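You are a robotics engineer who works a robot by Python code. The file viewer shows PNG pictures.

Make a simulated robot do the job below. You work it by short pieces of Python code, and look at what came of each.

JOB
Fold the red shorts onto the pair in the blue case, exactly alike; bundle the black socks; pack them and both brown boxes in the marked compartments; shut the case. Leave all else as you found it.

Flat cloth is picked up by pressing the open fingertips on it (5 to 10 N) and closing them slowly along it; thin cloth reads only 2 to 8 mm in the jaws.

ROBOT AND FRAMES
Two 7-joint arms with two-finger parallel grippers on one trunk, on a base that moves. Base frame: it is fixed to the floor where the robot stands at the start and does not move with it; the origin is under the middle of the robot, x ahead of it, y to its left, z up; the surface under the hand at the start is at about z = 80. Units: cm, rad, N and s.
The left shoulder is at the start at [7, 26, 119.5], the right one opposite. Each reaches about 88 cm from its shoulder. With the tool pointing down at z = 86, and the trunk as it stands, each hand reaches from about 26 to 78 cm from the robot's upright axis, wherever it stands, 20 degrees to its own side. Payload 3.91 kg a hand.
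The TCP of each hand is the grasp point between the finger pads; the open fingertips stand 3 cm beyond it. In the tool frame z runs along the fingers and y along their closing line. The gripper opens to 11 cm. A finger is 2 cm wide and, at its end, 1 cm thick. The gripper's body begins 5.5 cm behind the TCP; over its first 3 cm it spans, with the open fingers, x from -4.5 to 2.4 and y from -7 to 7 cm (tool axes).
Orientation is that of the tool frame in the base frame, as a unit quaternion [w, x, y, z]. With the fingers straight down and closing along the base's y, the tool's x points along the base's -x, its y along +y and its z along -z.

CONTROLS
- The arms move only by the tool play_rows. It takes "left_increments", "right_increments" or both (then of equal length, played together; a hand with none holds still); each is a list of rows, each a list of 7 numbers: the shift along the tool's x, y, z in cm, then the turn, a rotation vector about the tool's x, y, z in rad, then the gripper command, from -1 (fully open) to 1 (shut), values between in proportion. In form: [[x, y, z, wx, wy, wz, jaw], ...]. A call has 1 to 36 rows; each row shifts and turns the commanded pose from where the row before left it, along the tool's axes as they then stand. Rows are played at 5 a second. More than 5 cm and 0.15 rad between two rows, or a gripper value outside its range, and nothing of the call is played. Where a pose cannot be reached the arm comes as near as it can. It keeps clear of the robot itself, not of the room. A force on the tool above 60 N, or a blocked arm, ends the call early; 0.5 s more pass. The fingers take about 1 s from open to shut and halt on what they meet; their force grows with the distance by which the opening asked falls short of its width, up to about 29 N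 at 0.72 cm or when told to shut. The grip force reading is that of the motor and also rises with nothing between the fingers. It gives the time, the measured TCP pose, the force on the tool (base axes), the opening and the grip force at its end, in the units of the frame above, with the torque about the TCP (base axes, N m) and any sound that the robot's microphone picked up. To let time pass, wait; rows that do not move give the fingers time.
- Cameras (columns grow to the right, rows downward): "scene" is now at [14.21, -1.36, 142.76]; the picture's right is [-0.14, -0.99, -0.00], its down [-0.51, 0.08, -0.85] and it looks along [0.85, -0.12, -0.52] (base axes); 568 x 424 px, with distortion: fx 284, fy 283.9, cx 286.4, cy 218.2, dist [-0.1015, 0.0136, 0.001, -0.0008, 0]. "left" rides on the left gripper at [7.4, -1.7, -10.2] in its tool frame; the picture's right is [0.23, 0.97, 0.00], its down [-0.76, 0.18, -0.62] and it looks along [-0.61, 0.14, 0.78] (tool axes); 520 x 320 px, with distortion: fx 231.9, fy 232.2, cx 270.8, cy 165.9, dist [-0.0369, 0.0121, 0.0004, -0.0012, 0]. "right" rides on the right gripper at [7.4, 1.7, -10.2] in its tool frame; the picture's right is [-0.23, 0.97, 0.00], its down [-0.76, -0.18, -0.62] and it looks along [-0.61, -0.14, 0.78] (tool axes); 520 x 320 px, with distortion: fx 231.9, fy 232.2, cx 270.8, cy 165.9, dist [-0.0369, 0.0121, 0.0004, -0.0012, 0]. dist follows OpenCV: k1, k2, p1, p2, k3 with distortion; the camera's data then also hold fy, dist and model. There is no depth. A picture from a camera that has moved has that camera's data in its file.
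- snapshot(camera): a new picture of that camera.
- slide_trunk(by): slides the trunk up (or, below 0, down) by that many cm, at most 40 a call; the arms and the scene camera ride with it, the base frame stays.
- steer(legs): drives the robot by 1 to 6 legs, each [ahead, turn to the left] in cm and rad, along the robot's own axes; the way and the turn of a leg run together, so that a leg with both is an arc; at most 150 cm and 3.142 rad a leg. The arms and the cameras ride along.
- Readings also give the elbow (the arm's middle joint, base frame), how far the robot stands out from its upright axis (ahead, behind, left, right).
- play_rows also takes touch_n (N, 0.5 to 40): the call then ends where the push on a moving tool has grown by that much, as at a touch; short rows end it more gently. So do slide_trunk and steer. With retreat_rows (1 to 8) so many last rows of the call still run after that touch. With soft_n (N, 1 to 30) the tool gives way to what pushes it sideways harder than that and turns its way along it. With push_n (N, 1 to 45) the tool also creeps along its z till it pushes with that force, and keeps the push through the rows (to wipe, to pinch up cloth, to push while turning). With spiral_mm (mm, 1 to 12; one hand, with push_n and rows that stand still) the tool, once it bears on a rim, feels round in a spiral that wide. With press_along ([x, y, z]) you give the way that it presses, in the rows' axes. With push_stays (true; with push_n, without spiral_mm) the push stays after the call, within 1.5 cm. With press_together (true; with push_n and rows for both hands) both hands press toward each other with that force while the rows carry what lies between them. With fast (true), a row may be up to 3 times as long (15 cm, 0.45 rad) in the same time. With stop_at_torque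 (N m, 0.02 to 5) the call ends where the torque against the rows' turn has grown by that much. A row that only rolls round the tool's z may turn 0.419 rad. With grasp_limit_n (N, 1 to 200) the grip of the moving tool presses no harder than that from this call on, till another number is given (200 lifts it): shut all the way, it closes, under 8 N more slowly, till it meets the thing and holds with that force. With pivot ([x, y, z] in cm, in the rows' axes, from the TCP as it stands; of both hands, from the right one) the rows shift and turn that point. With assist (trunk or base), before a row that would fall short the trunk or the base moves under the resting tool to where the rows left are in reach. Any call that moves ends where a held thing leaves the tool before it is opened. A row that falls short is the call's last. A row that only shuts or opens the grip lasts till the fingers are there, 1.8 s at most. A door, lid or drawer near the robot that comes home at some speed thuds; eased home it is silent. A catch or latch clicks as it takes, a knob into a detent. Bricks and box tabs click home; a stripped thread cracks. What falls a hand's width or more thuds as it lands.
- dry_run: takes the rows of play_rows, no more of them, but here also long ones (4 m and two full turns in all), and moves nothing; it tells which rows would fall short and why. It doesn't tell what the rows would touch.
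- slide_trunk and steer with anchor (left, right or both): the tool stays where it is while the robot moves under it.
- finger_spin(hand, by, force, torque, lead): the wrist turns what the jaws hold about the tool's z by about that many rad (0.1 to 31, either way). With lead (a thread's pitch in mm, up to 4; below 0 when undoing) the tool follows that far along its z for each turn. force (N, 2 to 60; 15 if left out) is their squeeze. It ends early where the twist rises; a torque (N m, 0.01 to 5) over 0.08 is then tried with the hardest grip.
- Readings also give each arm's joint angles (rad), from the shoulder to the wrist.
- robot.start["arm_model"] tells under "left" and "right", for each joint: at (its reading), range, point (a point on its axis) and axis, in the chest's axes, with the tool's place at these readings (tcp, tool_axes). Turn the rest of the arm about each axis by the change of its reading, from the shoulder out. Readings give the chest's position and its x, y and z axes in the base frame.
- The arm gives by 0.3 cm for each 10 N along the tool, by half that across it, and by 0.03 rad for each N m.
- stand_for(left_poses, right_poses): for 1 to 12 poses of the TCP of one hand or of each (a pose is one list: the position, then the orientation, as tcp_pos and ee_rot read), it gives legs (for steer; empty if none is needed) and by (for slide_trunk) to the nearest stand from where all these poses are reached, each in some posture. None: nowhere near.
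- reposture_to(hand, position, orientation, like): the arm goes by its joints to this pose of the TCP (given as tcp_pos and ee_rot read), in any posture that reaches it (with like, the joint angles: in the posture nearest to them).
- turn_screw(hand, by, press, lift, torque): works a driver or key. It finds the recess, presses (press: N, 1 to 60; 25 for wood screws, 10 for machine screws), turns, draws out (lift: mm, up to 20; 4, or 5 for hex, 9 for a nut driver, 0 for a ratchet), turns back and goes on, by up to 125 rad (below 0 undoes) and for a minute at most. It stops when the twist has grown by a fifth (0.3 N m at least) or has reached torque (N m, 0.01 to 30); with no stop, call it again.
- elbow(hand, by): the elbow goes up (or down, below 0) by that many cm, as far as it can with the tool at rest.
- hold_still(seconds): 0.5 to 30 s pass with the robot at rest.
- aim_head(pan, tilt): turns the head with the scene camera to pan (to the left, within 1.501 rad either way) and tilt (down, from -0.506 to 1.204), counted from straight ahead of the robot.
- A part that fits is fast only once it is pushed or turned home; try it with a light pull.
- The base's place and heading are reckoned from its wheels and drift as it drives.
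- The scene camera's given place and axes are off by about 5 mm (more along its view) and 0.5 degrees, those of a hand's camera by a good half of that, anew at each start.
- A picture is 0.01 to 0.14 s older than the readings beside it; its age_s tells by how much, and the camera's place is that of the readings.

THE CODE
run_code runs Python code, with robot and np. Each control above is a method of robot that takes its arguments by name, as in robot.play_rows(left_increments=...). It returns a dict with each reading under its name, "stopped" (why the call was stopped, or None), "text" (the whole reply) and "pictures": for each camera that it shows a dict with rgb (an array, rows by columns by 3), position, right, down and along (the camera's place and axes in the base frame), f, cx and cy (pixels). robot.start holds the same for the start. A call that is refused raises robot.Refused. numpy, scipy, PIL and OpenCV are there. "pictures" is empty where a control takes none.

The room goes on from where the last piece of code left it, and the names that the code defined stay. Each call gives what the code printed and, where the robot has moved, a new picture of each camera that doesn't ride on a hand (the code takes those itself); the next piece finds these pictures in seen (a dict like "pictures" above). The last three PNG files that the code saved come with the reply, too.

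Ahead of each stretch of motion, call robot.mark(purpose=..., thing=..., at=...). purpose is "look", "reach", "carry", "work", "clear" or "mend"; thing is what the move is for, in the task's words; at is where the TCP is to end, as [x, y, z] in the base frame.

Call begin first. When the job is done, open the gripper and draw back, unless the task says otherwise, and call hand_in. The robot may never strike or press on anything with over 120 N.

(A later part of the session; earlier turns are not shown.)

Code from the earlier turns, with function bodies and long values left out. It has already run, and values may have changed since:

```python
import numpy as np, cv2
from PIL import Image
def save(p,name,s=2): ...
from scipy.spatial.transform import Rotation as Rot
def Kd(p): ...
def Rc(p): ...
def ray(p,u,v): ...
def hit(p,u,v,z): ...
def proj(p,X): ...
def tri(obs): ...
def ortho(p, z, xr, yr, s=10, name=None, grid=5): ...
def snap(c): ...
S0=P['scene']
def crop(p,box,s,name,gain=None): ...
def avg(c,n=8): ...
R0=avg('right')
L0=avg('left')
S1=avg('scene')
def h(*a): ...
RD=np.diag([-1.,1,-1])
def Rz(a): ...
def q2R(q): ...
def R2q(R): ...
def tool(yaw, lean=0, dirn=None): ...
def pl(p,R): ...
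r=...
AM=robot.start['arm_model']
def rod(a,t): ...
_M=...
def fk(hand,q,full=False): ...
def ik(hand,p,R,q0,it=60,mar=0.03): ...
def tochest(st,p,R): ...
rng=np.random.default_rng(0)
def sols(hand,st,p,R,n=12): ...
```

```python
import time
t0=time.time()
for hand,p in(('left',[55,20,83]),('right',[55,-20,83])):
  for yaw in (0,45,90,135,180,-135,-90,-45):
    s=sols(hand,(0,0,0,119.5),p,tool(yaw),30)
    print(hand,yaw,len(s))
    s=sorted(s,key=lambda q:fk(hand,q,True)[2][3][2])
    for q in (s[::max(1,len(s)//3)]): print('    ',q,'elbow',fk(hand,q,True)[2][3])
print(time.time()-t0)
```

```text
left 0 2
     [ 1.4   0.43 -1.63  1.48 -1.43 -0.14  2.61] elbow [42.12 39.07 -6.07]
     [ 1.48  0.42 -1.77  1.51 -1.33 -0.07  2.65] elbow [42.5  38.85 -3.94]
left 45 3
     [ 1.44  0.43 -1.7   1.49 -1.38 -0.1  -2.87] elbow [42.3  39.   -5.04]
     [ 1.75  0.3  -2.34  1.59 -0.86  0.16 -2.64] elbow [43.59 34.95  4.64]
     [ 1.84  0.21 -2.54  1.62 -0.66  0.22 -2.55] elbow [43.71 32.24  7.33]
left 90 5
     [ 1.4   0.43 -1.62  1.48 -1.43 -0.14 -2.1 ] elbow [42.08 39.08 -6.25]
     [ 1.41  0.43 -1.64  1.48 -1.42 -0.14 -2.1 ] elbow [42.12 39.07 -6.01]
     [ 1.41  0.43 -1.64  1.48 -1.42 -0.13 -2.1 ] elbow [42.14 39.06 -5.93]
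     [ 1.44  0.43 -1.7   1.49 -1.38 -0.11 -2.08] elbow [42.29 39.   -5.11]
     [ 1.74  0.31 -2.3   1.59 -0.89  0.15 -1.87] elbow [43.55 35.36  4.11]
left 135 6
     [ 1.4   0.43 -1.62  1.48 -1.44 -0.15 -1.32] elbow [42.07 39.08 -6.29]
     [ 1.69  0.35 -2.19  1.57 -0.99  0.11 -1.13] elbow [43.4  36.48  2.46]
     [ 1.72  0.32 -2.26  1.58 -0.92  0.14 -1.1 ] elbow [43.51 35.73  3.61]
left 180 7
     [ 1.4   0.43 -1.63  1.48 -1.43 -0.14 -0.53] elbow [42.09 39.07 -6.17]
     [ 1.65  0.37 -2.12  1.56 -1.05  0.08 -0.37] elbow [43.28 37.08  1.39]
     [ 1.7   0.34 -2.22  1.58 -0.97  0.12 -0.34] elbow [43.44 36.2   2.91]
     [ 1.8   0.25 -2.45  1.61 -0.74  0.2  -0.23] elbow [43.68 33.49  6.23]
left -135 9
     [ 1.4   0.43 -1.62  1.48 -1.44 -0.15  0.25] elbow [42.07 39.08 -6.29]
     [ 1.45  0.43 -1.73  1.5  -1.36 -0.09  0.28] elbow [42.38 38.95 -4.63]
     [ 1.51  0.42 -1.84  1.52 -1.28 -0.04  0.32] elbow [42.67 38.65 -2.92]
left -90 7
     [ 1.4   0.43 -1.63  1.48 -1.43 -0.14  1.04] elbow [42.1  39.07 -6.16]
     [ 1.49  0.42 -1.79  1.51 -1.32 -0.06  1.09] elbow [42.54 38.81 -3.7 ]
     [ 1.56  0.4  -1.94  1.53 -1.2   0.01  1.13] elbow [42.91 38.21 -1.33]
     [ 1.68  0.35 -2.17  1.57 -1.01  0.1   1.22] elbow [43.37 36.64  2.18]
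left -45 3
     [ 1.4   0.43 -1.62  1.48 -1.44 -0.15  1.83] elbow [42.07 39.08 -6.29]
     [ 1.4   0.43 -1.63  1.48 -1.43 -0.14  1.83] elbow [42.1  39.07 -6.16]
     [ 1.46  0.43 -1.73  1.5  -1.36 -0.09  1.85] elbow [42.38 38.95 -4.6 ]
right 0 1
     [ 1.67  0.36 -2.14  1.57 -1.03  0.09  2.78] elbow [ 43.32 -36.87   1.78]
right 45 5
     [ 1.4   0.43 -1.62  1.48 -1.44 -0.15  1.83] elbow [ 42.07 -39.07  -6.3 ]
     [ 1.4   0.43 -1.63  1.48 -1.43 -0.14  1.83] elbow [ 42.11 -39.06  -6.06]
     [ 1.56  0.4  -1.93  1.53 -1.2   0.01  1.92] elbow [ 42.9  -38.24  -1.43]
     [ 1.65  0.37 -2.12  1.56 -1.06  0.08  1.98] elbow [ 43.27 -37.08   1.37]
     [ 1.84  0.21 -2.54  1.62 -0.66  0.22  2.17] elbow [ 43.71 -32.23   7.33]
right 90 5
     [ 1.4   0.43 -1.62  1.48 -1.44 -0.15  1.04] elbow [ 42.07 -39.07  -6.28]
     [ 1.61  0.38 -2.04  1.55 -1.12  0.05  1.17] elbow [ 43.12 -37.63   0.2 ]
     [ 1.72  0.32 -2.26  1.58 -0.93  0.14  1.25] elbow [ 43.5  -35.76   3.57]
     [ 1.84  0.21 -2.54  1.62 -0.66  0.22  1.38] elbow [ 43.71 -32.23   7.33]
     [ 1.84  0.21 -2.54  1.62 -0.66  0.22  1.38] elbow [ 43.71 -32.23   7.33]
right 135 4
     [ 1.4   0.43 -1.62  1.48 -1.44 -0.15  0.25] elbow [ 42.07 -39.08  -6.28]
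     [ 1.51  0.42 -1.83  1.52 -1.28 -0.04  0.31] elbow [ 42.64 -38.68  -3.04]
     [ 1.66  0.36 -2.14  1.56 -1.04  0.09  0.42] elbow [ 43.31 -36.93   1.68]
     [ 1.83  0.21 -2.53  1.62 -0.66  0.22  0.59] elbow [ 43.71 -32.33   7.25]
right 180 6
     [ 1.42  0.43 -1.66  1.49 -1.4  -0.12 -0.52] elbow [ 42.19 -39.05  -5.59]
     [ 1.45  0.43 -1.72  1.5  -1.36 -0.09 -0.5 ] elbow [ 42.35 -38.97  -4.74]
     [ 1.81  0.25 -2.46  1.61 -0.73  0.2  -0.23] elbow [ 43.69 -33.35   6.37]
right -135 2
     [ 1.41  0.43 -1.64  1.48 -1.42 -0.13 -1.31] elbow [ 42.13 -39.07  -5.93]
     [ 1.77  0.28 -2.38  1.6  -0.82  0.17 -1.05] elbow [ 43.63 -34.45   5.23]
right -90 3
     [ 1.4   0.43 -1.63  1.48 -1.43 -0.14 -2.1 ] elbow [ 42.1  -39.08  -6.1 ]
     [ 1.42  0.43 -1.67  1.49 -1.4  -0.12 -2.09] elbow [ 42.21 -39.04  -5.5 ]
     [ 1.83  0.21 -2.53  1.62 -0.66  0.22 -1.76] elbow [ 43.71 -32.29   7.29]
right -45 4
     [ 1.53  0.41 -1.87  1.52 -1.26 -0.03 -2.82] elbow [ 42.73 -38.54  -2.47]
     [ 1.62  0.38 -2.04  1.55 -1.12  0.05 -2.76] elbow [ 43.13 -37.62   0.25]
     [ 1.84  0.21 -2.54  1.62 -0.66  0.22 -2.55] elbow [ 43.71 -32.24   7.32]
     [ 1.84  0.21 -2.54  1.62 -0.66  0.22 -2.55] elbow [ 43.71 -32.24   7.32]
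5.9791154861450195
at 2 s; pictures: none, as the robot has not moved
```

```python
ST=dict(robot.start)
def upd(r):
    for k,v in r.items():
        if k not in('pictures',): ST[k]=v
    return r
upd(r if r and 'left_tcp_pos' in r else robot.start)
def cur(hand): return np.array(ST[hand+'_tcp_pos'],float),q2R(ST[hand+'_ee_rot'])
def jaw(w): return float(np.clip(1-2*w/11.0,-1,1))
def torows(p0,R0_,poses):
    rows=[]
    for p,R,j in poses:
        d=R0_.T@(np.array(p,float)-p0); w=Rot.from_matrix(R0_.T@R).as_rotvec()
        rows.append([float(x) for x in np.r_[d,w,j]]); p0=np.array(p,float); R0_=R
    return rows
def dry(L=None,R=None):
    kw={}
    if L: kw['left_increments']=torows(*cur('left'),[(p,Rr,-1) for p,Rr in L])
    if R: kw['right_increments']=torows(*cur('right'),[(p,Rr,-1) for p,Rr in R])
    try: print(robot.dry_run(**kw)['text'])
    except robot.Refused as e: print('REFUSED',e)
for yaw in(0,40,90,-40,-90):
    print('== right',yaw); dry(R=[([55,-20,83],tool(yaw))])
for yaw in(0,40,90,-40,-90):
    print('== left',yaw); dry(L=[([55,20,83],tool(yaw))])
```

```text
== right 0
right hand would fall short: row 1 (row 1: joint 1, 2 at its end (1 is at the shoulder); short by 16.9 cm and 0.0 rad; another posture of the arm reaches the last pose; with assist the robot looks for a place from which the rows are in reach)
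== right 40
right hand would fall short: row 1 (row 1: joint 1, 2 at its end (1 is at the shoulder); short by 16.9 cm and 0.262 rad; another posture of the arm reaches the last pose; with assist the robot looks for a place from which the rows are in reach)
== right 90
right hand would fall short: row 1 (row 1: joint 1, 2 at its end (1 is at the shoulder); short by 16.8 cm and 0.611 rad; another posture of the arm reaches the last pose; with assist the robot looks for a place from which the rows are in reach)
== right -40
right hand would fall short: row 1 (row 1: joint 5, 7 at its end (1 is at the shoulder); short by 24.8 cm and 0.401 rad; another posture of the arm reaches the last pose; with assist the robot looks for a place from which the rows are in reach)
== right -90
right hand would fall short: row 1 (row 1: joint 5, 7 at its end (1 is at the shoulder); short by 32.7 cm and 1.169 rad; another posture of the arm reaches the last pose; with assist the robot looks for a place from which the rows are in reach)
== left 0
left hand would fall short: row 1 (row 1: joint 3, 7 at its end (1 is at the shoulder); short by 15.1 cm and 0.0 rad; another posture of the arm reaches the last pose; with assist the robot looks for a place from which the rows are in reach)
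== left 40
every row is in reach
== left 90
every row is in reach
== left -40
left hand would fall short: row 1 (row 1: joint 3, 7 at its end (1 is at the shoulder); short by 31.4 cm and 0.436 rad; another posture of the arm reaches the last pose; with assist the robot looks for a place from which the rows are in reach)
== left -90
left hand would fall short: row 1 (row 1: joint 3, 7 at its end (1 is at the shoulder); short by 38.8 cm and 1.187 rad; another posture of the arm reaches the last pose; with assist the robot looks for a place from which the rows are in reach)
at 2 s; pictures: scene
```

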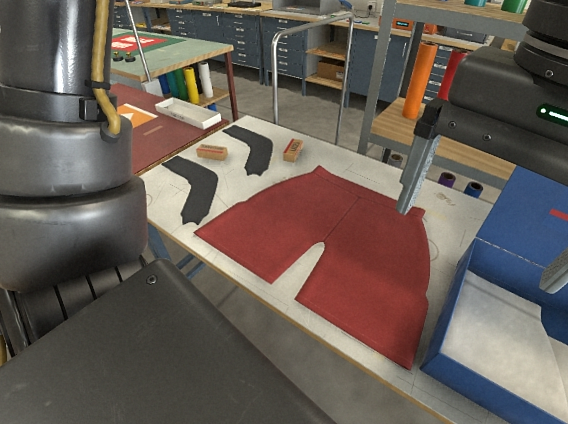

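```python
def ik6(hand,p,zax,q0,it=40,mar=0.04):
    m=_M[hand]; q=np.array(q0,float)
    for k in range(it):
        pp,RR,P_,A_=fk(hand,q,True)
        e=np.r_[(p-pp)/30,np.cross(RR[:,2],zax)]
        if np.linalg.norm(e)<2e-3: break
        Pj=np.eye(3)-np.outer(RR[:,2],RR[:,2])
        J=np.r_[np.cross(A_,pp-P_).T/30,Pj@A_.T]
        w=np.ones(7); w[6]=0
        for _ in range(3):
            Jw=J*w; dq=w*(Jw.T@np.linalg.solve(Jw@Jw.T+1e-3*np.eye(6),e))
            bad=((q<=m['lo']+mar+1e-6)&(dq<0))|((q>=m['hi']-mar-1e-6)&(dq>0))
            if not bad.any(): break
            w[bad]=0
        n=np.abs(dq).max()
        if n>0.4: dq*=0.4/n
        if n<1e-3: break
        q=np.clip(q+dq,m['lo']+mar,m['hi']-mar)
    return q,np.linalg.norm(e)<6e-3 and RR[:,2]@zax>0.9
seedsN=[[1.6,.38,-2.0,1.55,-1.1,.05,0],[2.3,.3,-2.,1.9,-1.,.7,0],[1.2,1.2,-2.2,1.2,-.8,.3,0],[2.2,1.,-2.4,1.2,-.8,.9,0]]
seedsF=[[-0.47,2.5,0.73,1.7,-1.3,.83,0],[-1.,2.2,.5,1.3,-.6,.7,0],[-.8,1.8,.0,1.3,-.6,.7,0]]
t0=time.time()
ys=list(range(-20,91,10))
for dz in(-36,-28,-20,-12,-4):
    print('dz',dz,'  (own side +)',ys)
    for x in range(80,19,-10):
        s=''
        for y in ys:
            if np.hypot(x-7,y-26)>70: s+='  . '; continue
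            p=np.array([x,y,dz],float); z=np.array([0,0,-1.])
            a=any(ik6('left',p,z,q)[1] for q in seedsN)
            b=False
            for q in seedsF:
                qq,ok=ik6('left',p,z,q)
                if ok and qq[0]<0.6 and qq[1]>1.5: b=True;break
            s+=' '+('N' if a else '-')+('F' if b else '-')+' '
        print('   x',x,s)
print(time.time()-t0)
```

```text
dz -36   (own side +) [-20, -10, 0, 10, 20, 30, 40, 50, 60, 70, 80, 90]
   x 80   .   .   .   .   .   .   .   .   .   .   .   . 
   x 70   .   .  --  --  N-  N-  --  --   .   .   .   . 
   x 60   .  --  N-  N-  N-  N-  N-  N-  N-  --   .   . 
   x 50  --  N-  N-  N-  N-  N-  N-  N-  N-  N-  --   . 
   x 40  --  N-  N-  N-  N-  N-  NF  NF  NF  NF  N-   . 
   x 30  --  N-  N-  N-  --  --  NF  NF  NF  NF  NF  -- 
   x 20  --  --  N-  --  --  --  --  NF  NF  NF  NF  N- 
dz -28   (own side +) [-20, -10, 0, 10, 20, 30, 40, 50, 60, 70, 80, 90]
   x 80   .   .   .   .   .   .   .   .   .   .   .   . 
   x 70   .   .  --  --  N-  N-  --  --   .   .   .   . 
   x 60   .  --  N-  N-  N-  N-  N-  N-  N-  --   .   . 
   x 50  --  N-  N-  N-  N-  N-  NF  NF  NF  NF  --   . 
   x 40  --  N-  N-  N-  N-  NF  NF  NF  NF  NF  NF   . 
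   x 30  --  N-  N-  N-  --  --  --  NF  NF  NF  NF  -- 
   x 20  --  --  --  --  --  --  --  --  NF  NF  NF  NF 
dz -20   (own side +) [-20, -10, 0, 10, 20, 30, 40, 50, 60, 70, 80, 90]
   x 80   .   .   .   .   .   .   .   .   .   .   .   . 
   x 70   .   .  --  --  N-  N-  --  --   .   .   .   . 
   x 60   .  --  N-  N-  N-  N-  N-  NF  NF  --   .   . 
   x 50  --  N-  N-  N-  N-  NF  NF  NF  NF  NF  --   . 
   x 40  --  N-  N-  N-  N-  NF  NF  NF  -F  -F  -F   . 
   x 30  --  N-  N-  --  --  --  --  NF  NF  NF  NF  NF 
   x 20  --  --  --  --  --  --  --  --  NF  NF  NF  NF 
dz -12   (own side +) [-20, -10, 0, 10, 20, 30, 40, 50, 60, 70, 80, 90]
   x 80   .   .   .   .   .   .   .   .   .   .   .   . 
   x 70   .   .  --  --  --  --  --  --   .   .   .   . 
   x 60   .  --  N-  N-  N-  N-  N-  NF  --  --   .   . 
   x 50  --  N-  N-  N-  N-  NF  NF  NF  -F  -F  --   . 
   x 40  --  N-  N-  N-  N-  NF  NF  -F  -F  -F  -F   . 
   x 30  --  N-  N-  --  --  --  --  NF  NF  NF  NF  NF 
   x 20  --  N-  N-  --  --  --  --  --  NF  NF  NF  NF 
dz -4   (own side +) [-20, -10, 0, 10, 20, 30, 40, 50, 60, 70, 80, 90]
   x 80   .   .   .   .   .   .   .   .   .   .   .   . 
   x 70   .   .  --  --  --  --  --  --   .   .   .   . 
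   x 60   .  --  N-  N-  N-  N-  N-  --  --  --   .   . 
   x 50  --  N-  N-  N-  N-  N-  NF  -F  -F  -F  --   . 
   x 40  --  N-  N-  N-  N-  NF  NF  -F  -F  -F  -F   . 
   x 30  --  N-  N-  N-  --  --  NF  NF  NF  NF  NF  -- 
   x 20  --  N-  N-  --  --  --  --  NF  NF  NF  NF  NF 
6.262196063995361
at 2 s; pictures: none, as the robot has not moved
```

```python
for z in(125,128,131): print(z,hit(S1,165,260,z),hit(S1,335,423,z))
print(S1['position'])
robot.mark(purpose='look',thing='room between the base and the table',at=[31.39,4.41,126.33])
r=upd(robot.aim_head(pan=0.3,tilt=1.2))
S2=avg('scene'); save(S2,'s2.png'); print(S2['position'])
```

```text
125 [ 13.59  19.23 125.  ] [ 13.97   5.25 125.  ]
128 [ 13.11  16.61 128.  ] [ 13.41   5.33 128.  ]
131 [ 12.62  13.98 131.  ] [ 12.85   5.41 131.  ]
[ 11.09   5.65 140.51]
[ 10.5    1.67 137.68]
at 3 s; pictures: scene, s2.png
```

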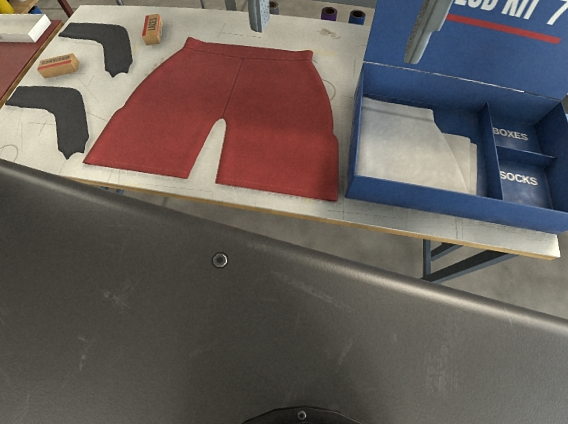

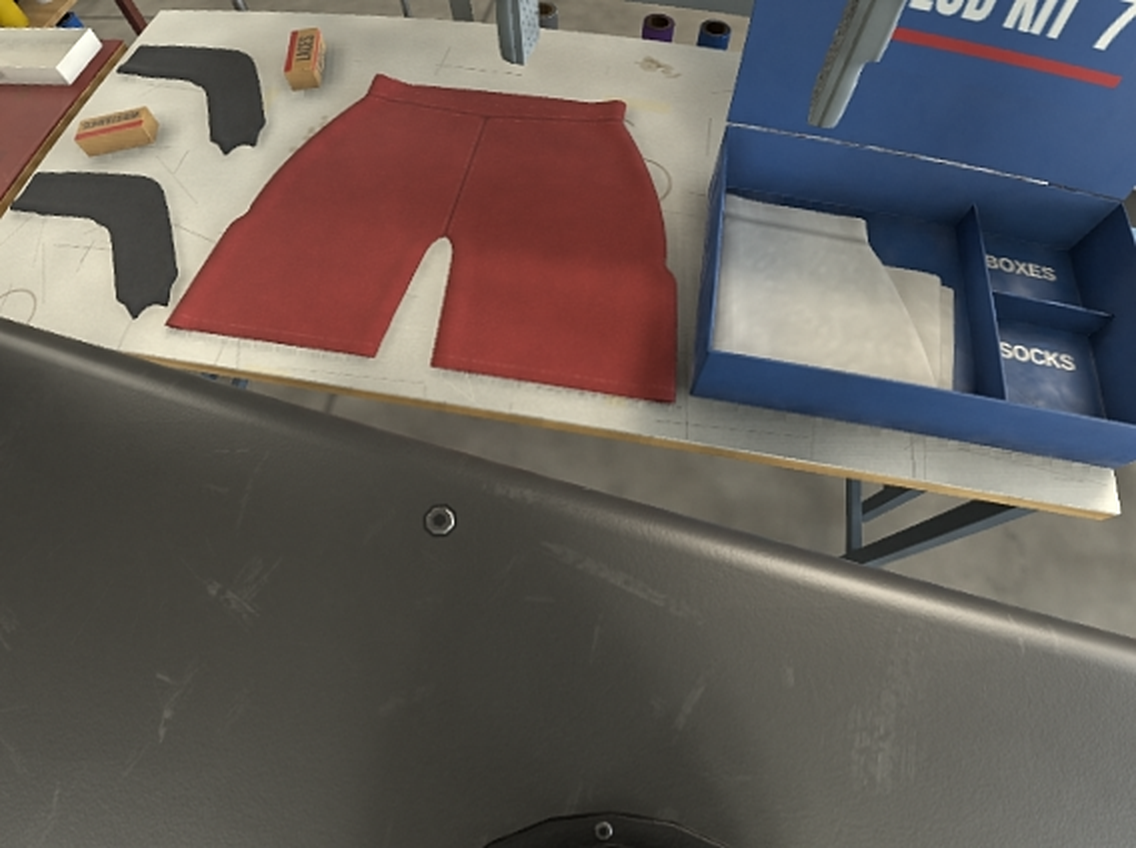

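```python
ortho(S2,80.5,(25,100),(-20,110),9,'o1.png')
import io,contextlib
for z in (78,70):
  for x in (28,22,18,14,10,5,0):
    print(z,x,end=' ')
    dry(L=[([50,15,90],tool(90)),([35,8,z],tool(90,55,190)),([x,5,z],tool(90,55,190))])
```

```text
78 28 every row is in reach
78 22 every row is in reach
78 18 every row is in reach
78 14 every row is in reach
78 10 every row is in reach
78 5 every row is in reach
78 0 left hand would fall short: row 3 (row 3: the arm would meet the robot's body; short by 0.8 cm and 0.0 rad; no clear posture reaches the last pose from here; it does with the base -10.0 cm ahead and 0.0 to the left; it does with the tool turned by [-0.122, 0.192, 0.122] rad about the base axes; with assist the robot looks for a place from which the rows are in reach)
70 28 every row is in reach
70 22 every row is in reach
70 18 every row is in reach
70 14 every row is in reach
70 10 every row is in reach
70 5 every row is in reach
70 0 left hand would fall short: row 3 (row 3: the arm would meet the robot's body; short by 0.8 cm and 0.0 rad; no clear posture reaches the last pose from here; it does with the base -10.0 cm ahead and 0.0 to the left; it does with the tool turned by [-0.122, 0.192, 0.122] rad about the base axes; with assist the robot looks for a place from which the rows are in reach)
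at 3 s; pictures: scene, o1.png
```

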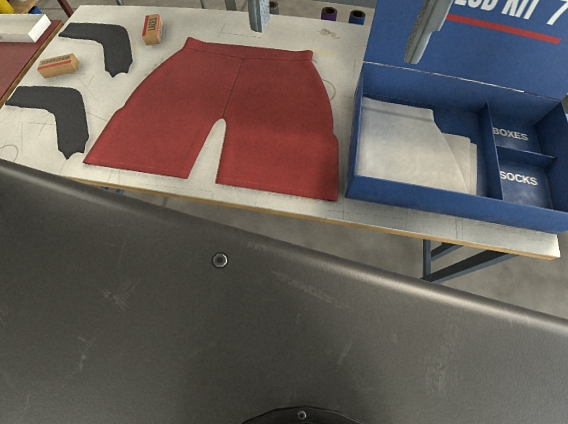

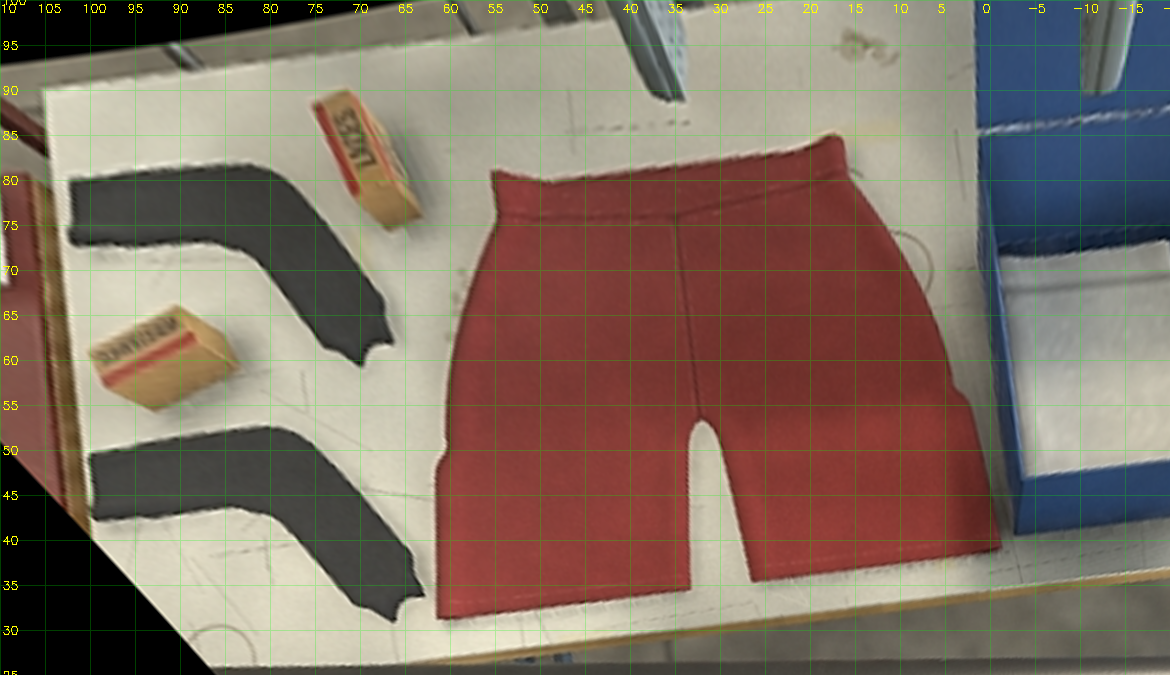

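```python
from scipy import ndimage as ndi
gx=np.arange(-5,80,2.5); gy=np.arange(-35,100,2.5); gz=np.array([-44,-38,-32,-26,-20,-14,-8,-2,4.])
FM=np.zeros((len(gx),len(gy),len(gz)),bool)
t0=time.time(); zd=np.array([0,0,-1.])
for k,dz in enumerate(gz):
  for i,x in enumerate(gx):
    last=None
    for j,y in enumerate(gy):
        if np.sqrt((x-7)**2+(y-26)**2+(dz+19)**2)>68: continue
        if x<18 and abs(y)<30: continue
        for q in ([last] if last is not None else [])+seedsN[:3]:
            qq,ok=ik6('left',np.array([x,y,dz]),zd,q,it=25)
            if ok and qq[0]>0 and qq[2]<0: FM[i,j,k]=True; last=qq; break
  if time.time()-t0>100: print('cut',k); break
print(time.time()-t0)
for k in (1,3,5,7):
    print('dz',gz[k])
    for i in range(len(gx)-1,-1,-2): print('%5.1f'%gx[i],''.join('#' if FM[i,j,k] else ('|' if gy[j]==0 else '.') for j in range(len(gy)-1,-1,-1)))
```

```text
54.78189945220947
dz -38.0
 77.5 .......................................|..............
 72.5 .......................................|..............
 67.5 .....................###############...|..............
 62.5 .................#######################..............
 57.5 ..............############################............
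 52.5 ...........#################################..........
 47.5 .........###################################..........
 42.5 ........#####################################.........
 37.5 ......#######################################.........
 32.5 .....#######################################..........
 27.5 ....#####################........##########...........
 22.5 ....###################............######.............
 17.5 ...##################..................|..............
 12.5 ...##################..................|..............
  7.5 ...#################...................|..............
  2.5 ....#################..................|..............
 -2.5 ....#################..................|..............
dz -26.0
 77.5 .......................................|..............
 72.5 .......................................|..............
 67.5 .....................#################.|..............
 62.5 ................#########################.............
 57.5 .............##############################...........
 52.5 ...........#################################..........
 47.5 .........####################################.........
 42.5 ........#####################################.........
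 37.5 .......######################################.........
 32.5 ......##...#####....####..........##########..........
 27.5 .....#..############.................######...........
 22.5 ......#############....................##.............
 17.5 .....##############....................|..............
 12.5 ....##############.....................|..............
  7.5 ...###############.....................|..............
  2.5 ..################.....................|..............
 -2.5 ..#################....................|..............
dz -14.0
 77.5 .......................................|..............
 72.5 .......................................|..............
 67.5 .......................##############..|..............
 62.5 ..................#######################.............
 57.5 ...............###########################............
 52.5 ..............##############################..........
 47.5 ...............##############################.........
 42.5 ...................##########################.........
 37.5 .....................########################.........
 32.5 ............######....#...........###########.........
 27.5 ........############.................########.........
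 22.5 ......#############....................#####..........
 17.5 .....#############.....................|..............
 12.5 ....##############.....................|..............
  7.5 ....#############......................|..............
  2.5 ..#############........................|..............
 -2.5 ..##########...........................|..............
dz -2.0
 77.5 .......................................|..............
 72.5 .......................................|..............
 67.5 .......................................|..............
 62.5 .........................#############.|..............
 57.5 ......................####################............
 52.5 .....................######################...........
 47.5 .....................#######################..........
 42.5 ......................#######################.........
 37.5 ......................########################........
 32.5 .............####.......######################........
 27.5 ..........#########...............############........
 22.5 ........##############..............##########........
 17.5 .......#############...................|..............
 12.5 ......#############....................|..............
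  7.5 .....########..........................|..............
  2.5 .....######............................|..............
 -2.5 ...#######.............................|..............
at 3 s; pictures: none, as the robot has not moved
```

```python
SD=np.stack([ndi.distance_transform_edt(FM[:,:,k])*2.5-ndi.distance_transform_edt(~FM[:,:,k])*2.5 for k in range(len(gz))],2)
SD=np.where(SD>0,SD-1.25,SD+1.25)
def marg(hand,pc):
    pc=np.atleast_2d(pc); y=pc[:,1]*(1 if hand=='left' else -1)
    c=[(pc[:,0]-gx[0])/2.5,(y-gy[0])/2.5,(pc[:,2]-gz[0])/6]
    return ndi.map_coordinates(SD,c,order=1,mode='constant',cval=-30)
TH=7.0; TO=np.array([53.3,32.0,0]); TR=Rz(np.radians(TH))
def T2B(u,v,z=0): return TO+TR@np.array([u,v,z],float)
def B2T(p): return TR.T@(np.array(p,float)-TO)
print('robot in T',B2T([0,0,0]))
def arc(u,r,n=7,z0=83.5,k=0.9): 
    a=np.linspace(0,np.pi,n); return np.stack([np.full(n,u),r*np.cos(a),z0+k*r*np.sin(a)],1)
def search(Lp,Rp,us=np.arange(-56,-32,2.),vs=np.arange(-40,41,2.),phis=np.arange(-80,81,5.),zs=(119.5,),top=8):
    res=[]
    for zc in zs:
      for ph in phis:
        Rb=Rz(np.radians(ph))
        U,V=np.meshgrid(us,vs); O=np.stack([U.ravel(),V.ravel(),np.full(U.size,zc)],1)
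        m=np.full(len(O),99.)
        for hand,pts in(('left',Lp),('right',Rp)):
            for p in pts: m=np.minimum(m,marg(hand,(p-O)@Rb))
        for i in np.argsort(-m)[:2]: res.append((round(m[i],1),O[i,0],O[i,1],ph,zc))
    res.sort(reverse=True)
    for x in res[:top]: print(np.array(x))
W=arc(26,18.3); H=arc(-14.5,30)
print('left hem'); search(H,W,zs=(119.5,113))
print('left waist'); search(W,H,zs=(119.5,113))
print('pick only, left hem'); search(H[:4],W[:4])
print('place only, left hem'); search(H[3:],W[3:])
```

```text
robot in T [-56.8  -25.27   0.  ]
left hem
[-11.2 -36.  -28.   35.  113. ]
[-11.3 -34.  -30.   40.  119.5]
[-11.3 -34.  -30.   40.  113. ]
[-11.6 -34.  -28.   35.  119.5]
[-11.6 -34.  -28.   35.  113. ]
[-11.7 -36.  -28.   35.  119.5]
[-11.8 -34.  -26.   30.  113. ]
[-11.9 -36.  -26.   30.  113. ]
left waist
[-11.2 -36.   28.  -35.  113. ]
[-11.3 -34.   30.  -40.  119.5]
[-11.3 -34.   30.  -40.  113. ]
[-11.6 -34.   28.  -35.  119.5]
[-11.6 -34.   28.  -35.  113. ]
[-11.7 -36.   28.  -35.  119.5]
[-11.8 -34.   26.  -30.  113. ]
[-11.9 -36.   26.  -30.  113. ]
pick only, left hem
[  6.4 -34.  -18.   55.  119.5]
[  6.4 -34.  -20.   60.  119.5]
[  5.7 -34.  -16.   50.  119.5]
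[  5.5 -34.  -18.   60.  119.5]
[  5.4 -34.  -24.   65.  119.5]
[  5.4 -36.  -14.   50.  119.5]
[  5.3 -34.  -20.   55.  119.5]
[  5.3 -34.  -22.   65.  119.5]
place only, left hem
[ -2.9 -34.  -38.   35.  119.5]
[ -2.9 -34.  -40.   40.  119.5]
[ -3.  -36.  -40.   45.  119.5]
[ -3.1 -38.  -40.   45.  119.5]
[ -3.2 -36.  -38.   40.  119.5]
[ -3.4 -36.  -36.   35.  119.5]
[ -3.7 -36.  -34.   30.  119.5]
[ -4.  -34.  -36.   30.  119.5]
at 3 s; pictures: none, as the robot has not moved
```

```python
for x in (-8,-16):
  for y in (22,17,13,10,6):
    print(x,y,end=' ')
    buf=io.StringIO()
    with contextlib.redirect_stdout(buf): dry(L=[([50,15,90],tool(90)),([25,45,85],tool(150,30,270)),([x,40,78],tool(200,55,270)),([x,y,78],tool(200,55,270))])
    print(buf.getvalue()[:130].strip())
def leanmarg(hand,p,O,Rb,lmax):
    best=marg(hand,(p-O)@Rb)
    if lmax>0:
      for a in np.radians(np.arange(0,360,30)):
        s=19*np.sin(np.radians(lmax)); q=p+[s*np.cos(a),s*np.sin(a),-19*(1-np.cos(np.radians(lmax)))]
        best=np.maximum(best,marg(hand,(q-O)@Rb))
    return best
us=np.arange(-50,-33,2.); vs=np.arange(-44,-10,2.); U,V=np.meshgrid(us,vs)
for zc in (119.5,125):
  O=np.stack([U.ravel(),V.ravel(),np.full(U.size,zc)],1)
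  def sc(idx,leans):
    out=[]
    for ph in np.arange(0,85,5.):
        Rb=Rz(np.radians(ph)); m=np.full(len(O),99.)
        for i,l in zip(idx,leans):
            m=np.minimum(m,leanmarg('left',H[i],O,Rb,l)); m=np.minimum(m,leanmarg('right',W[i],O,Rb,l))
        out.append(m)
    out=np.array(out); return out.max(0),out.argmax(0)*5
  a,pa=sc([0,1,2,3],[0,0,0,0]); b,pb=sc([3,4,5,6],[0,10,20,20])
  m=np.minimum(a,b)
  for i in np.argsort(-m)[:8]: print(zc,O[i,:2],'pick',round(a[i],1),pa[i],'place',round(b[i],1),pb[i])
```

```text
-8 22 left hand would fall short: row 4 (row 4: joint 2, 3 at its end (1 is at the shoulder); short by 12.5 cm and 0.0 rad; another post
-8 17 left hand would fall short: row 4 (row 4: joint 2, 3 at its end (1 is at the shoulder); short by 17.4 cm and 0.0 rad; no clear pos
-8 13 left hand would fall short: row 4 (row 4: joint 2, 3 at its end (1 is at the shoulder); short by 21.5 cm and 0.0 rad; no clear pos
-8 10 left hand would fall short: row 4 (row 4: joint 2, 3 at its end (1 is at the shoulder); short by 24.5 cm and 0.0 rad; no clear pos
-8 6 left hand would fall short: row 4 (row 4: joint 2, 3 at its end (1 is at the shoulder); short by 28.5 cm and 0.0 rad; no clear pos
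-16 22 left hand would fall short: row 4 (row 4: joint 2, 3, 5 at its end (1 is at the shoulder); short by 16.5 cm and 0.0 rad; another p
-16 17 left hand would fall short: row 4 (row 4: joint 2, 3, 5 at its end (1 is at the shoulder); short by 21.5 cm and 0.0 rad; the last
-16 13 left hand would fall short: row 4 (row 4: joint 2, 3, 5 at its end (1 is at the shoulder); short by 25.5 cm and 0.0 rad; no clear
-16 10 left hand would fall short: row 4 (row 4: joint 2, 3, 5 at its end (1 is at the shoulder); short by 28.5 cm and 0.0 rad; no clear
-16 6 left hand would fall short: row 4 (row 4: joint 2, 3, 5 at its end (1 is at the shoulder); short by 32.5 cm and 0.0 rad; no clear
119.5 [-34. -34.] pick -0.5 70 place 0.0 35
119.5 [-36. -32.] pick -0.2 70 place -1.4 35
119.5 [-34. -32.] pick 1.1 70 place -1.5 35
119.5 [-36. -34.] pick -1.5 70 place -1.0 40
119.5 [-36. -30.] pick 0.8 70 place -1.6 30
119.5 [-36. -28.] pick 1.7 70 place -1.7 25
119.5 [-38. -30.] pick -1.0 70 place -1.7 30
119.5 [-34. -30.] pick 2.3 70 place -1.8 30
125 [-34. -32.] pick -0.2 70 place -0.2 35
125 [-36. -30.] pick -0.8 70 place -0.1 30
125 [-38. -26.] pick 0.5 65 place -1.4 25
125 [-38. -28.] pick -0.6 65 place -1.6 30
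125 [-36. -32.] pick -1.7 70 place -0.4 35
125 [-34. -30.] pick 1.0 70 place -1.7 30
125 [-34. -34.] pick -1.8 70 place 0.3 40
125 [-36. -28.] pick 0.6 65 place -1.9 30
at 3 s; pictures: scene
```

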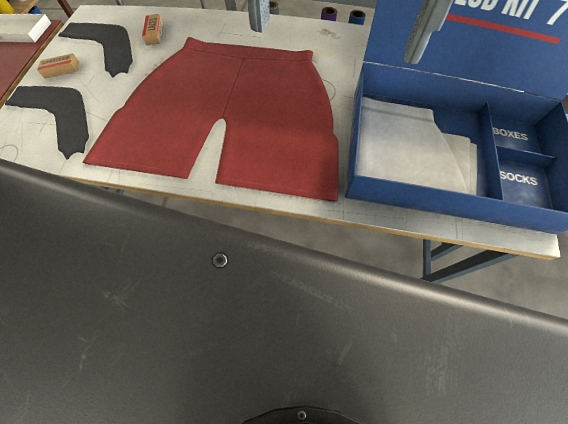

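```python
def wr(p,lean,dirn):
    l=np.radians(lean); a=np.radians(dirn)
    return p+np.array([-19*np.sin(l)*np.cos(a),-19*np.sin(l)*np.sin(a),-19*(1-np.cos(l))])
us=np.arange(-50,-33,1.); vs=np.arange(-36,-10,1.); U,V=np.meshgrid(us,vs)
def best2(zc,ln,dh,dw,mid=3):
  O=np.stack([U.ravel(),V.ravel(),np.full(U.size,zc)],1)
  leans=[0,ln*0.4,ln*0.8,ln,ln,ln,ln]
  def sc(idx):
    out=[]
    for ph in np.arange(-10,85,2.5):
        Rb=Rz(np.radians(ph)); m=np.full(len(O),99.)
        for i in idx:
            m=np.minimum(m,marg('left',(wr(H[i],leans[i],dh)-O)@Rb)); m=np.minimum(m,marg('right',(wr(W[i],leans[i],dw)-O)@Rb))
        out.append(m)
    out=np.array(out); return out.max(0),out.argmax(0)*2.5-10
  a,pa=sc(range(mid+1)); b,pb=sc(range(mid,7)); m=np.minimum(a,b); i=np.argmax(m)
  return round(m[i],1),zc,ln,dh,dw,mid,tuple(O[i,:2]),round(a[i],1),pa[i],round(b[i],1),pb[i]
res=[best2(zc,ln,dh,dw,mid) for zc in(119.5,124) for ln in(20,30) for dh in(180,200,220) for dw in (0,25) for mid in(2,3)]
res.sort(reverse=True)
for x in res[:14]: print([float(y) if not isinstance(y,tuple) else [float(t) for t in y] for y in x])
```

```text
[1.9, 124.0, 30.0, 220.0, 25.0, 3.0, [-34.0, -29.0], 1.9, 67.5, 2.1, 25.0]
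[1.9, 124.0, 30.0, 220.0, 0.0, 3.0, [-34.0, -29.0], 1.9, 67.5, 2.0, 25.0]
[1.8, 119.5, 30.0, 220.0, 25.0, 3.0, [-34.0, -29.0], 2.4, 67.5, 1.8, 22.5]
[1.4, 119.5, 30.0, 220.0, 0.0, 3.0, [-35.0, -29.0], 1.5, 67.5, 1.4, 25.0]
[1.2, 124.0, 30.0, 200.0, 25.0, 3.0, [-34.0, -28.0], 1.2, 65.0, 1.3, 20.0]
[1.2, 119.5, 30.0, 200.0, 25.0, 3.0, [-34.0, -29.0], 1.4, 65.0, 1.2, 20.0]
[0.8, 124.0, 20.0, 220.0, 25.0, 3.0, [-34.0, -31.0], 0.9, 70.0, 0.8, 25.0]
[0.8, 119.5, 20.0, 220.0, 25.0, 3.0, [-34.0, -32.0], 1.1, 70.0, 0.8, 25.0]
[0.5, 124.0, 30.0, 200.0, 0.0, 3.0, [-34.0, -29.0], 0.5, 65.0, 0.8, 22.5]
[0.4, 119.5, 30.0, 200.0, 0.0, 3.0, [-34.0, -31.0], 0.6, 67.5, 0.4, 25.0]
[0.3, 124.0, 30.0, 220.0, 25.0, 2.0, [-34.0, -32.0], 0.3, 70.0, 0.5, 35.0]
[0.3, 124.0, 20.0, 220.0, 0.0, 3.0, [-34.0, -32.0], 0.3, 70.0, 0.3, 27.5]
[0.3, 124.0, 20.0, 200.0, 25.0, 3.0, [-34.0, -32.0], 0.3, 70.0, 0.6, 25.0]
[0.1, 119.5, 20.0, 220.0, 0.0, 3.0, [-34.0, -32.0], 1.1, 70.0, 0.1, 27.5]
at 3 s; pictures: none, as the robot has not moved
```

```python
def Hp(a): 
    a=np.radians(a); return np.array([-12.5+4*np.sin(a)**2,30*np.cos(a),83.5+27*np.sin(a)])
def Wp(a):
    a=np.radians(a); return np.array([24,18.3*np.cos(a),83.5+16.5*np.sin(a)])
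us=np.arange(-52,-33,1.); vs=np.arange(-36,-6,1.); U,V=np.meshgrid(us,vs)
def best3(zc,lh,lw,dh,dw,ah,aw):
  O=np.stack([U.ravel(),V.ravel(),np.full(U.size,zc)],1)
  A=[(np.array([-14.5,30,83.5]),np.array([26,18.3,83.5]))]+[(wr(Hp(ah*t),lh*t,dh),wr(Wp(aw*t),lw*t,dw)) for t in(.33,.66,1)]
  B=[(wr(Hp(ah+(180-ah)*t),lh,dh),wr(Wp(aw+(180-aw)*t),lw,dw)) for t in(0,.25,.5,.75,1)]
  def sc(S):
    out=[]
    for ph in np.arange(-10,85,2.5):
        Rb=Rz(np.radians(ph)); m=np.full(len(O),99.)
        for h_,w_ in S:
            m=np.minimum(m,marg('left',(h_-O)@Rb)); m=np.minimum(m,marg('right',(w_-O)@Rb))
        out.append(m)
    out=np.array(out); return out.max(0),out.argmax(0)*2.5-10
  a,pa=sc(A); b,pb=sc(B); m=np.minimum(a,b); i=np.argmax(m)
  return [float(x) for x in (round(m[i],1),zc,lh,lw,dh,dw,ah,aw,*O[i,:2],round(a[i],1),pa[i],round(b[i],1),pb[i])]
res=[best3(zc,lh,lw,dh,dw,ah,aw) for zc in(119.5,) for lh in(0,15,30) for lw in(20,35) for dh in(190,230) for dw in (0,25) for ah,aw in((90,90),(75,105),(75,90),(90,120))]
res.sort(reverse=True)
for x in res[:10]: print(x)
for lh in (0,15):
    print([x for x in res if x[2]==lh][0])
```

```text
[2.9, 119.5, 30.0, 35.0, 230.0, 25.0, 75.0, 105.0, -37.0, -20.0, 2.9, 55.0, 3.0, 7.5]
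[2.9, 119.5, 30.0, 20.0, 230.0, 25.0, 75.0, 105.0, -37.0, -20.0, 2.9, 55.0, 2.9, 7.5]
[2.6, 119.5, 30.0, 35.0, 230.0, 0.0, 90.0, 120.0, -36.0, -22.0, 2.6, 55.0, 3.0, 10.0]
[2.6, 119.5, 30.0, 20.0, 230.0, 25.0, 90.0, 120.0, -36.0, -22.0, 2.6, 55.0, 3.0, 10.0]
[2.6, 119.5, 30.0, 20.0, 230.0, 0.0, 90.0, 120.0, -36.0, -22.0, 2.6, 55.0, 3.0, 10.0]
[2.5, 119.5, 30.0, 35.0, 230.0, 0.0, 75.0, 105.0, -37.0, -21.0, 2.5, 55.0, 2.6, 10.0]
[2.4, 119.5, 30.0, 35.0, 230.0, 25.0, 90.0, 90.0, -34.0, -25.0, 2.5, 60.0, 2.4, 15.0]
[2.4, 119.5, 30.0, 35.0, 230.0, 25.0, 75.0, 90.0, -34.0, -25.0, 2.7, 60.0, 2.4, 15.0]
[2.4, 119.5, 30.0, 20.0, 230.0, 0.0, 75.0, 105.0, -34.0, -25.0, 2.7, 60.0, 2.4, 15.0]
[2.3, 119.5, 30.0, 35.0, 230.0, 25.0, 90.0, 120.0, -38.0, -18.0, 2.3, 50.0, 2.4, 5.0]
[-0.1, 119.5, 0.0, 35.0, 230.0, 25.0, 90.0, 120.0, -37.0, -30.0, 0.0, 67.5, -0.1, 12.5]
[1.7, 119.5, 15.0, 35.0, 230.0, 25.0, 75.0, 105.0, -38.0, -23.0, 1.8, 60.0, 1.7, 7.5]
at 3 s; pictures: none, as the robot has not moved
```

```python
MIR=np.diag([1.,-1,1])
def relpose(st,p,R):   # st=(u,v,phi) in T; gives pose as if the robot stood at the origin of the base frame
    Rb=Rz(np.radians(st[2])); return Rb.T@(np.array(p,float)-[st[0],st[1],0]),Rb.T@R
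def plan1(u0,v0,f1,f2,lh,dh,lw,dw,ah,aw):
    L=[];R=[]
    def add(f,hp,hl,wp,wl):
        L.append(relpose((u0,v0,f),hp,tool(90,hl,dh))); R.append(relpose((u0,v0,f),wp,tool(90,wl,dw)))
    add(f1,[-14.5,30,92],0,[26,18.3,92],0); add(f1,[-14.5,30,83.5],0,[26,18.3,83.5],0)
    for t in(.25,.5,.75,1): add(f1,Hp(ah*t),lh*t,Wp(aw*t),lw*t)
    for t in(.25,.5,.75,1): add(f1+(f2-f1)*t,Hp(ah),lh,Wp(aw),lw)
    for t in(.2,.4,.6,.8,1): add(f2,Hp(ah+(180-ah)*t),lh,Wp(aw+(180-aw)*t),lw)
    return L,R
def drytxt(L=None,R=None):
    buf=io.StringIO()
    with contextlib.redirect_stdout(buf): dry(L,R)
    return buf.getvalue().strip()
def mirror(R): return [(MIR@p,MIR@Rr@MIR@Rz(np.pi)) for p,Rr in R]
t0=time.time()
for par in [(-37,-20,55,7.5,30,230,20,25,75,105),(-37,-20,55,7.5,20,200,20,25,75,105),(-40,-20,55,5,20,200,25,20,75,105),(-40,-20,55,5,0,200,25,20,75,105),(-43,-17,53,0,0,200,30,20,75,105),(-43,-17,53,0,20,200,30,20,75,105)]:
    L,R=plan1(*par); print(par)
    print('  L',drytxt(L)[:330]); print('  R',drytxt([(np.array([45,15,110.]),tool(80))]+mirror(R))[:330])
print(time.time()-t0)
```

```text
(-37, -20, 55, 7.5, 30, 230, 20, 25, 75, 105)
  L every row is in reach
  R every row is in reach
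(-37, -20, 55, 7.5, 20, 200, 20, 25, 75, 105)
  L every row is in reach
  R every row is in reach
(-40, -20, 55, 5, 20, 200, 25, 20, 75, 105)
  L left hand would fall short: row 6 (row 6: the arm would meet the robot's body; short by 6.8 cm and 0.07 rad; another posture of the arm reaches the last pose; with assist the robot looks for a place from which the rows are in reach)
  R every row is in reach
(-40, -20, 55, 5, 0, 200, 25, 20, 75, 105)
  L left hand would fall short: row 13, 15 (row 13: the arm would meet the robot's body; short by 1.0 cm and 0.0 rad; the last pose is in reach with the trunk moved by -20.0 cm; with assist the robot looks for a place from which the rows are in reach)
  R every row is in reach
(-43, -17, 53, 0, 0, 200, 30, 20, 75, 105)
  L left hand would fall short: row 14 (row 14: the arm would meet the robot's body; short by 2.3 cm and 0.0 rad; another posture of the arm reaches the last pose; with assist the robot looks for a place from which the rows are in reach)
  R every row is in reach
(-43, -17, 53, 0, 20, 200, 30, 20, 75, 105)
  L left hand would fall short: row 5, 6 (row 5: the arm would meet the robot's body; short by 0.7 cm and 0.0 rad; another posture of the arm reaches the last pose; with assist the robot looks for a place from which the rows are in reach)
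  R every row is in reach
1.8750107288360596
at 3 s; pictures: scene
```

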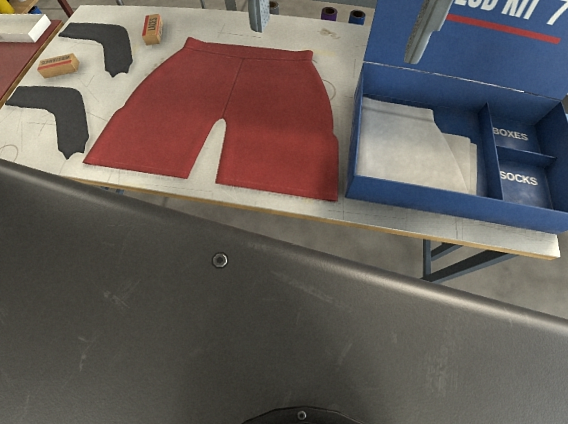

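```python
def jm(hand,q):
    m=_M[hand]; return np.minimum(q-m['lo'],m['hi']-q)
pT=np.array([47,-24,108.]); RT=tool(35)
s=[q for q in sols('right',(0,0,0,119.5),pT,RT,60) if q[2]<0]
s.sort(key=lambda q:-jm('right',q).min()); print(len(s),s[0],jm('right',s[0]).min())
robot.mark(purpose='reach',thing='red shorts',at=list(pT))
try:
    r=upd(robot.reposture_to(hand='right',position=[float(x) for x in pT],orientation=R2q(RT),like=[float(x) for x in s[0]]))
    print(r['text'])
except robot.Refused as e: print('REFUSED',e)
```

```text
5 [ 2.33  0.53 -2.19  2.04 -1.11  0.49  2.38] 0.3570290442743447
time: 9.8
left_tcp_pos: [31.42, 4.41, 126.31]
left_ee_rot: [0.0, -0.002, 1.0, -0.001]
left_force: [-0.1, -0.1, 0.0]
left_wrist_torque: [0.01, -0.02, 0.0]
left_width: 11.0
left_gripper_force: 0.1
left_joint angles: [2.719, 0.195, -1.758, 2.018, -0.965, 1.014, -2.658]
left_elbow: [23.0, 30.3, 153.7]
right_tcp_pos: [47.05, -23.97, 108.0]
right_ee_rot: [-0.001, -0.301, 0.954, -0.001]
right_force: [-0.1, 0.1, -0.3]
right_wrist_torque: [0.0, -0.01, 0.0]
right_width: 11.0
right_gripper_force: 0.1
right_joint angles: [2.295, 0.543, -2.133, 2.037, -1.166, 0.475, 2.375]
right_elbow: [33.4, -43.3, 140.7]
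trunk travel left (down, up): [-70.5, 23.5]
robot x, y, heading: [0.08, -0.17, 0.006]
stands out: [52.0, 28.0, 37.0, 51.0]
chest position: [0.03, 0.0, 119.54]
chest axes: [[1.0, 0.0, -0.0002], [0.0, 1.0, 0.0], [0.0002, 0.0, 1.0]]
head pan, tilt: [0.298, 1.199]
at 10 s; pictures: scene
```

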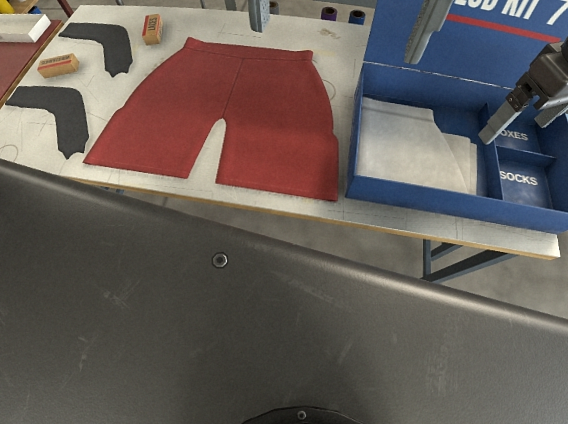

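```python
R1=avg('right'); save(R1,'r1.png')
import itertools,re
ok=[]
t0=time.time()
for u0,v0,f1,f2,(lh,dh),(ah,aw) in itertools.product((-37,-40,-43),(-17,-20,-23),(50,56),(0,7),((0,200),(20,190),(20,230)),((75,105),(68,105))):
    L,R=plan1(u0,v0,f1,f2,lh,dh,25,20,ah,aw)
    t=drytxt(L,R)
    if 'short' not in t: ok.append((u0,v0,f1,f2,lh,dh,ah,aw))
    if time.time()-t0>100: print('cut',u0,v0); break
for o in ok: print(o)
```

```text
(-37, -17, 50, 0, 20, 190, 75, 105)
(-37, -17, 50, 0, 20, 190, 68, 105)
(-37, -17, 50, 7, 20, 230, 75, 105)
(-37, -17, 50, 7, 20, 230, 68, 105)
(-37, -17, 56, 7, 20, 230, 75, 105)
(-37, -17, 56, 7, 20, 230, 68, 105)
(-37, -20, 50, 0, 20, 190, 75, 105)
(-37, -20, 50, 0, 20, 190, 68, 105)
(-37, -20, 50, 7, 20, 190, 75, 105)
(-37, -20, 50, 7, 20, 190, 68, 105)
(-37, -20, 50, 7, 20, 230, 75, 105)
(-37, -20, 50, 7, 20, 230, 68, 105)
(-37, -20, 56, 7, 20, 230, 75, 105)
(-37, -20, 56, 7, 20, 230, 68, 105)
(-37, -23, 56, 7, 20, 230, 75, 105)
(-37, -23, 56, 7, 20, 230, 68, 105)
(-40, -17, 50, 0, 20, 190, 68, 105)
(-40, -17, 50, 0, 20, 230, 75, 105)
(-40, -17, 50, 0, 20, 230, 68, 105)
(-40, -17, 50, 7, 20, 230, 75, 105)
(-40, -17, 50, 7, 20, 230, 68, 105)
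(-40, -17, 56, 0, 20, 230, 75, 105)
(-40, -17, 56, 0, 20, 230, 68, 105)
(-40, -17, 56, 7, 20, 230, 75, 105)
(-40, -17, 56, 7, 20, 230, 68, 105)
(-40, -20, 56, 0, 20, 230, 75, 105)
(-40, -20, 56, 0, 20, 230, 68, 105)
(-40, -20, 56, 7, 20, 230, 75, 105)
(-40, -20, 56, 7, 20, 230, 68, 105)
at 10 s; pictures: scene, r1.png
```

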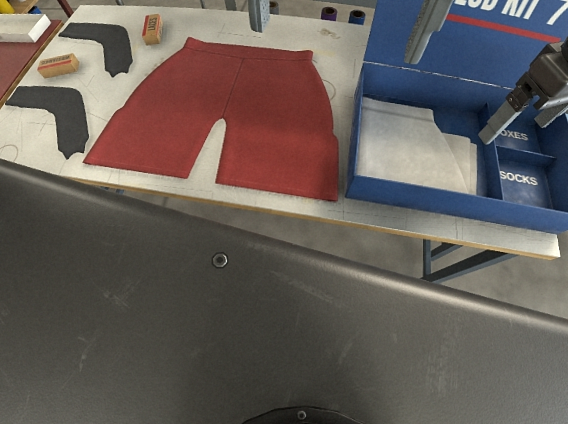

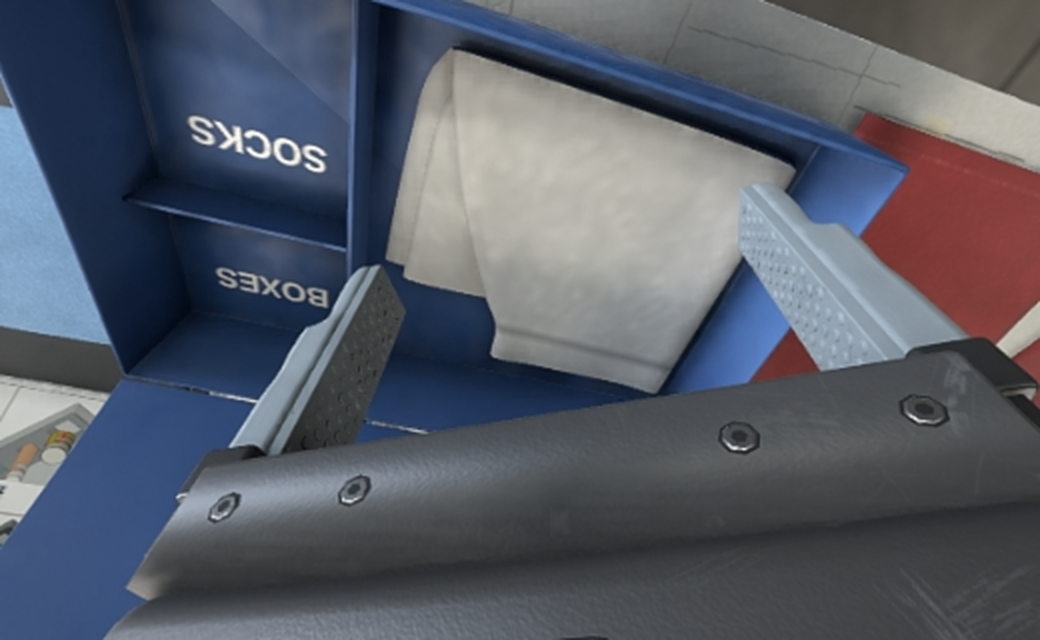

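```python
def orthoT(p,z,ur,vr,s=10,name=None,grid=5,marks=None,gain=None):
    xs=np.arange(ur[1],ur[0],-1/s); ys=np.arange(vr[1],vr[0],-1/s)
    Y,X=np.meshgrid(ys,xs); pts=np.stack([X.ravel(),Y.ravel(),np.full(X.size,z)],1)@TR.T+TO
    uv=proj(p,pts).astype(np.float32)
    im=cv2.remap(p['rgb'],uv[:,0].reshape(X.shape),uv[:,1].reshape(X.shape),cv2.INTER_CUBIC)
    if gain: im=np.clip((im.astype(float)-gain[0])/(gain[1]-gain[0])*255,0,255).astype(np.uint8)
    raw=im.copy()
    if grid:
        ov=im.copy()
        X_=range(int(np.ceil(ur[0]/grid))*grid,int(ur[1])+1,grid); Y_=range(int(np.ceil(vr[0]/grid))*grid,int(vr[1])+1,grid)
        for x in X_: r=int(round((ur[1]-x)*s)); cv2.line(ov,(0,r),(im.shape[1],r),(0,255,0),1)
        for y in Y_: c=int(round((vr[1]-y)*s)); cv2.line(ov,(c,0),(c,im.shape[0]),(0,255,0),1)
        im=cv2.addWeighted(ov,0.22,im,0.78,0)
        for x in X_: r=int(round((ur[1]-x)*s)); cv2.putText(im,str(x),(2,r+4),cv2.FONT_HERSHEY_SIMPLEX,0.45,(255,255,0),1)
        for y in Y_: c=int(round((vr[1]-y)*s)); cv2.putText(im,str(y),(c-10,12),cv2.FONT_HERSHEY_SIMPLEX,0.45,(255,255,0),1)
    if marks is not None:
        for poly in marks:
            q=np.array([[(vr[1]-b)*s,(ur[1]-a)*s] for a,b in poly]).round().astype(np.int32); cv2.polylines(im,[q],True,(0,255,255),1)
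    if name: Image.fromarray(im).save(name)
    return raw
def tT(name,obs):
    X,e=tri(obs); print(name,B2T(X),e); return B2T(X)
tT('waist R',[(R0,270+436/5-.5,626/5-.5)]+h((R1,490,357)))
tT('waist L',[(R0,270+843/5-.5,517/5-.5)]+h((R1,657,393)))
tT('hem1',[(R0,270+212/5-.5,560/5-.5)]+h((R1,403,279)))
tT('hem2',[(R0,270+168/5-.5,544/5-.5)]+h((R1,386,259)))
tT('fold R',[(R0,270+143/5-.5,98/5-.5)]+h((R1,454,48)))
tT('BR top',h((R0,494,373),(R1,124,375),(S0,820,488)))
tT('FL top',h((R1,907,168),(L0,453,158),(S0,552,779)))
tT('div2 right',h((R0,455,261),(R1,124,199)))
tT('div2 left',h((R0,586,219),(R1,348,249)))
tT('hem corner R',h((R1,866,113),(L0,481,120),(S2,676,402)))
tT('BL top',h((R0,938,259),(S2,727,125),(S0,495,548)))
tT('FR top',h((S0,982,645),(R0,347,121)))
orthoT(R1,82,(-22,18),(-88,-25),17,'o1.png')
orthoT(S2,80.5,(-28,45),(-45,80),9,'o2.png')
```

```text
waist R [ 12.31 -53.59  82.11] [0.69, 0.79]
waist L [ 14.33 -33.46  80.28] [0.65, 0.57]
hem1 [  5.12 -63.2   81.93] [0.61, 0.79]
hem2 [  3.92 -65.    81.19] [0.8, 1.06]
fold R [-14.74 -61.08  84.29] [1.31, 1.88]
BR top [ 14.24 -83.52  91.15] [1.27, 1.16, 0.57]
FL top [-16.95 -33.03  90.58] [0.5, 2.03, 2.3]
div2 right [  0.44 -82.72  86.48] [1.4, 2.36]
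div2 left [  1.51 -67.21  84.8 ] [1.23, 1.74]
hem corner R [-18.43 -31.15  81.42] [0.31, 1.12, 1.08]
BL top [ 15.42 -32.96  90.48] [3.42, 1.97, 1.6]
FR top [-17.25 -83.39  91.26] [1.31, 1.77]
at 10 s; pictures: o1.png, o2.png
```

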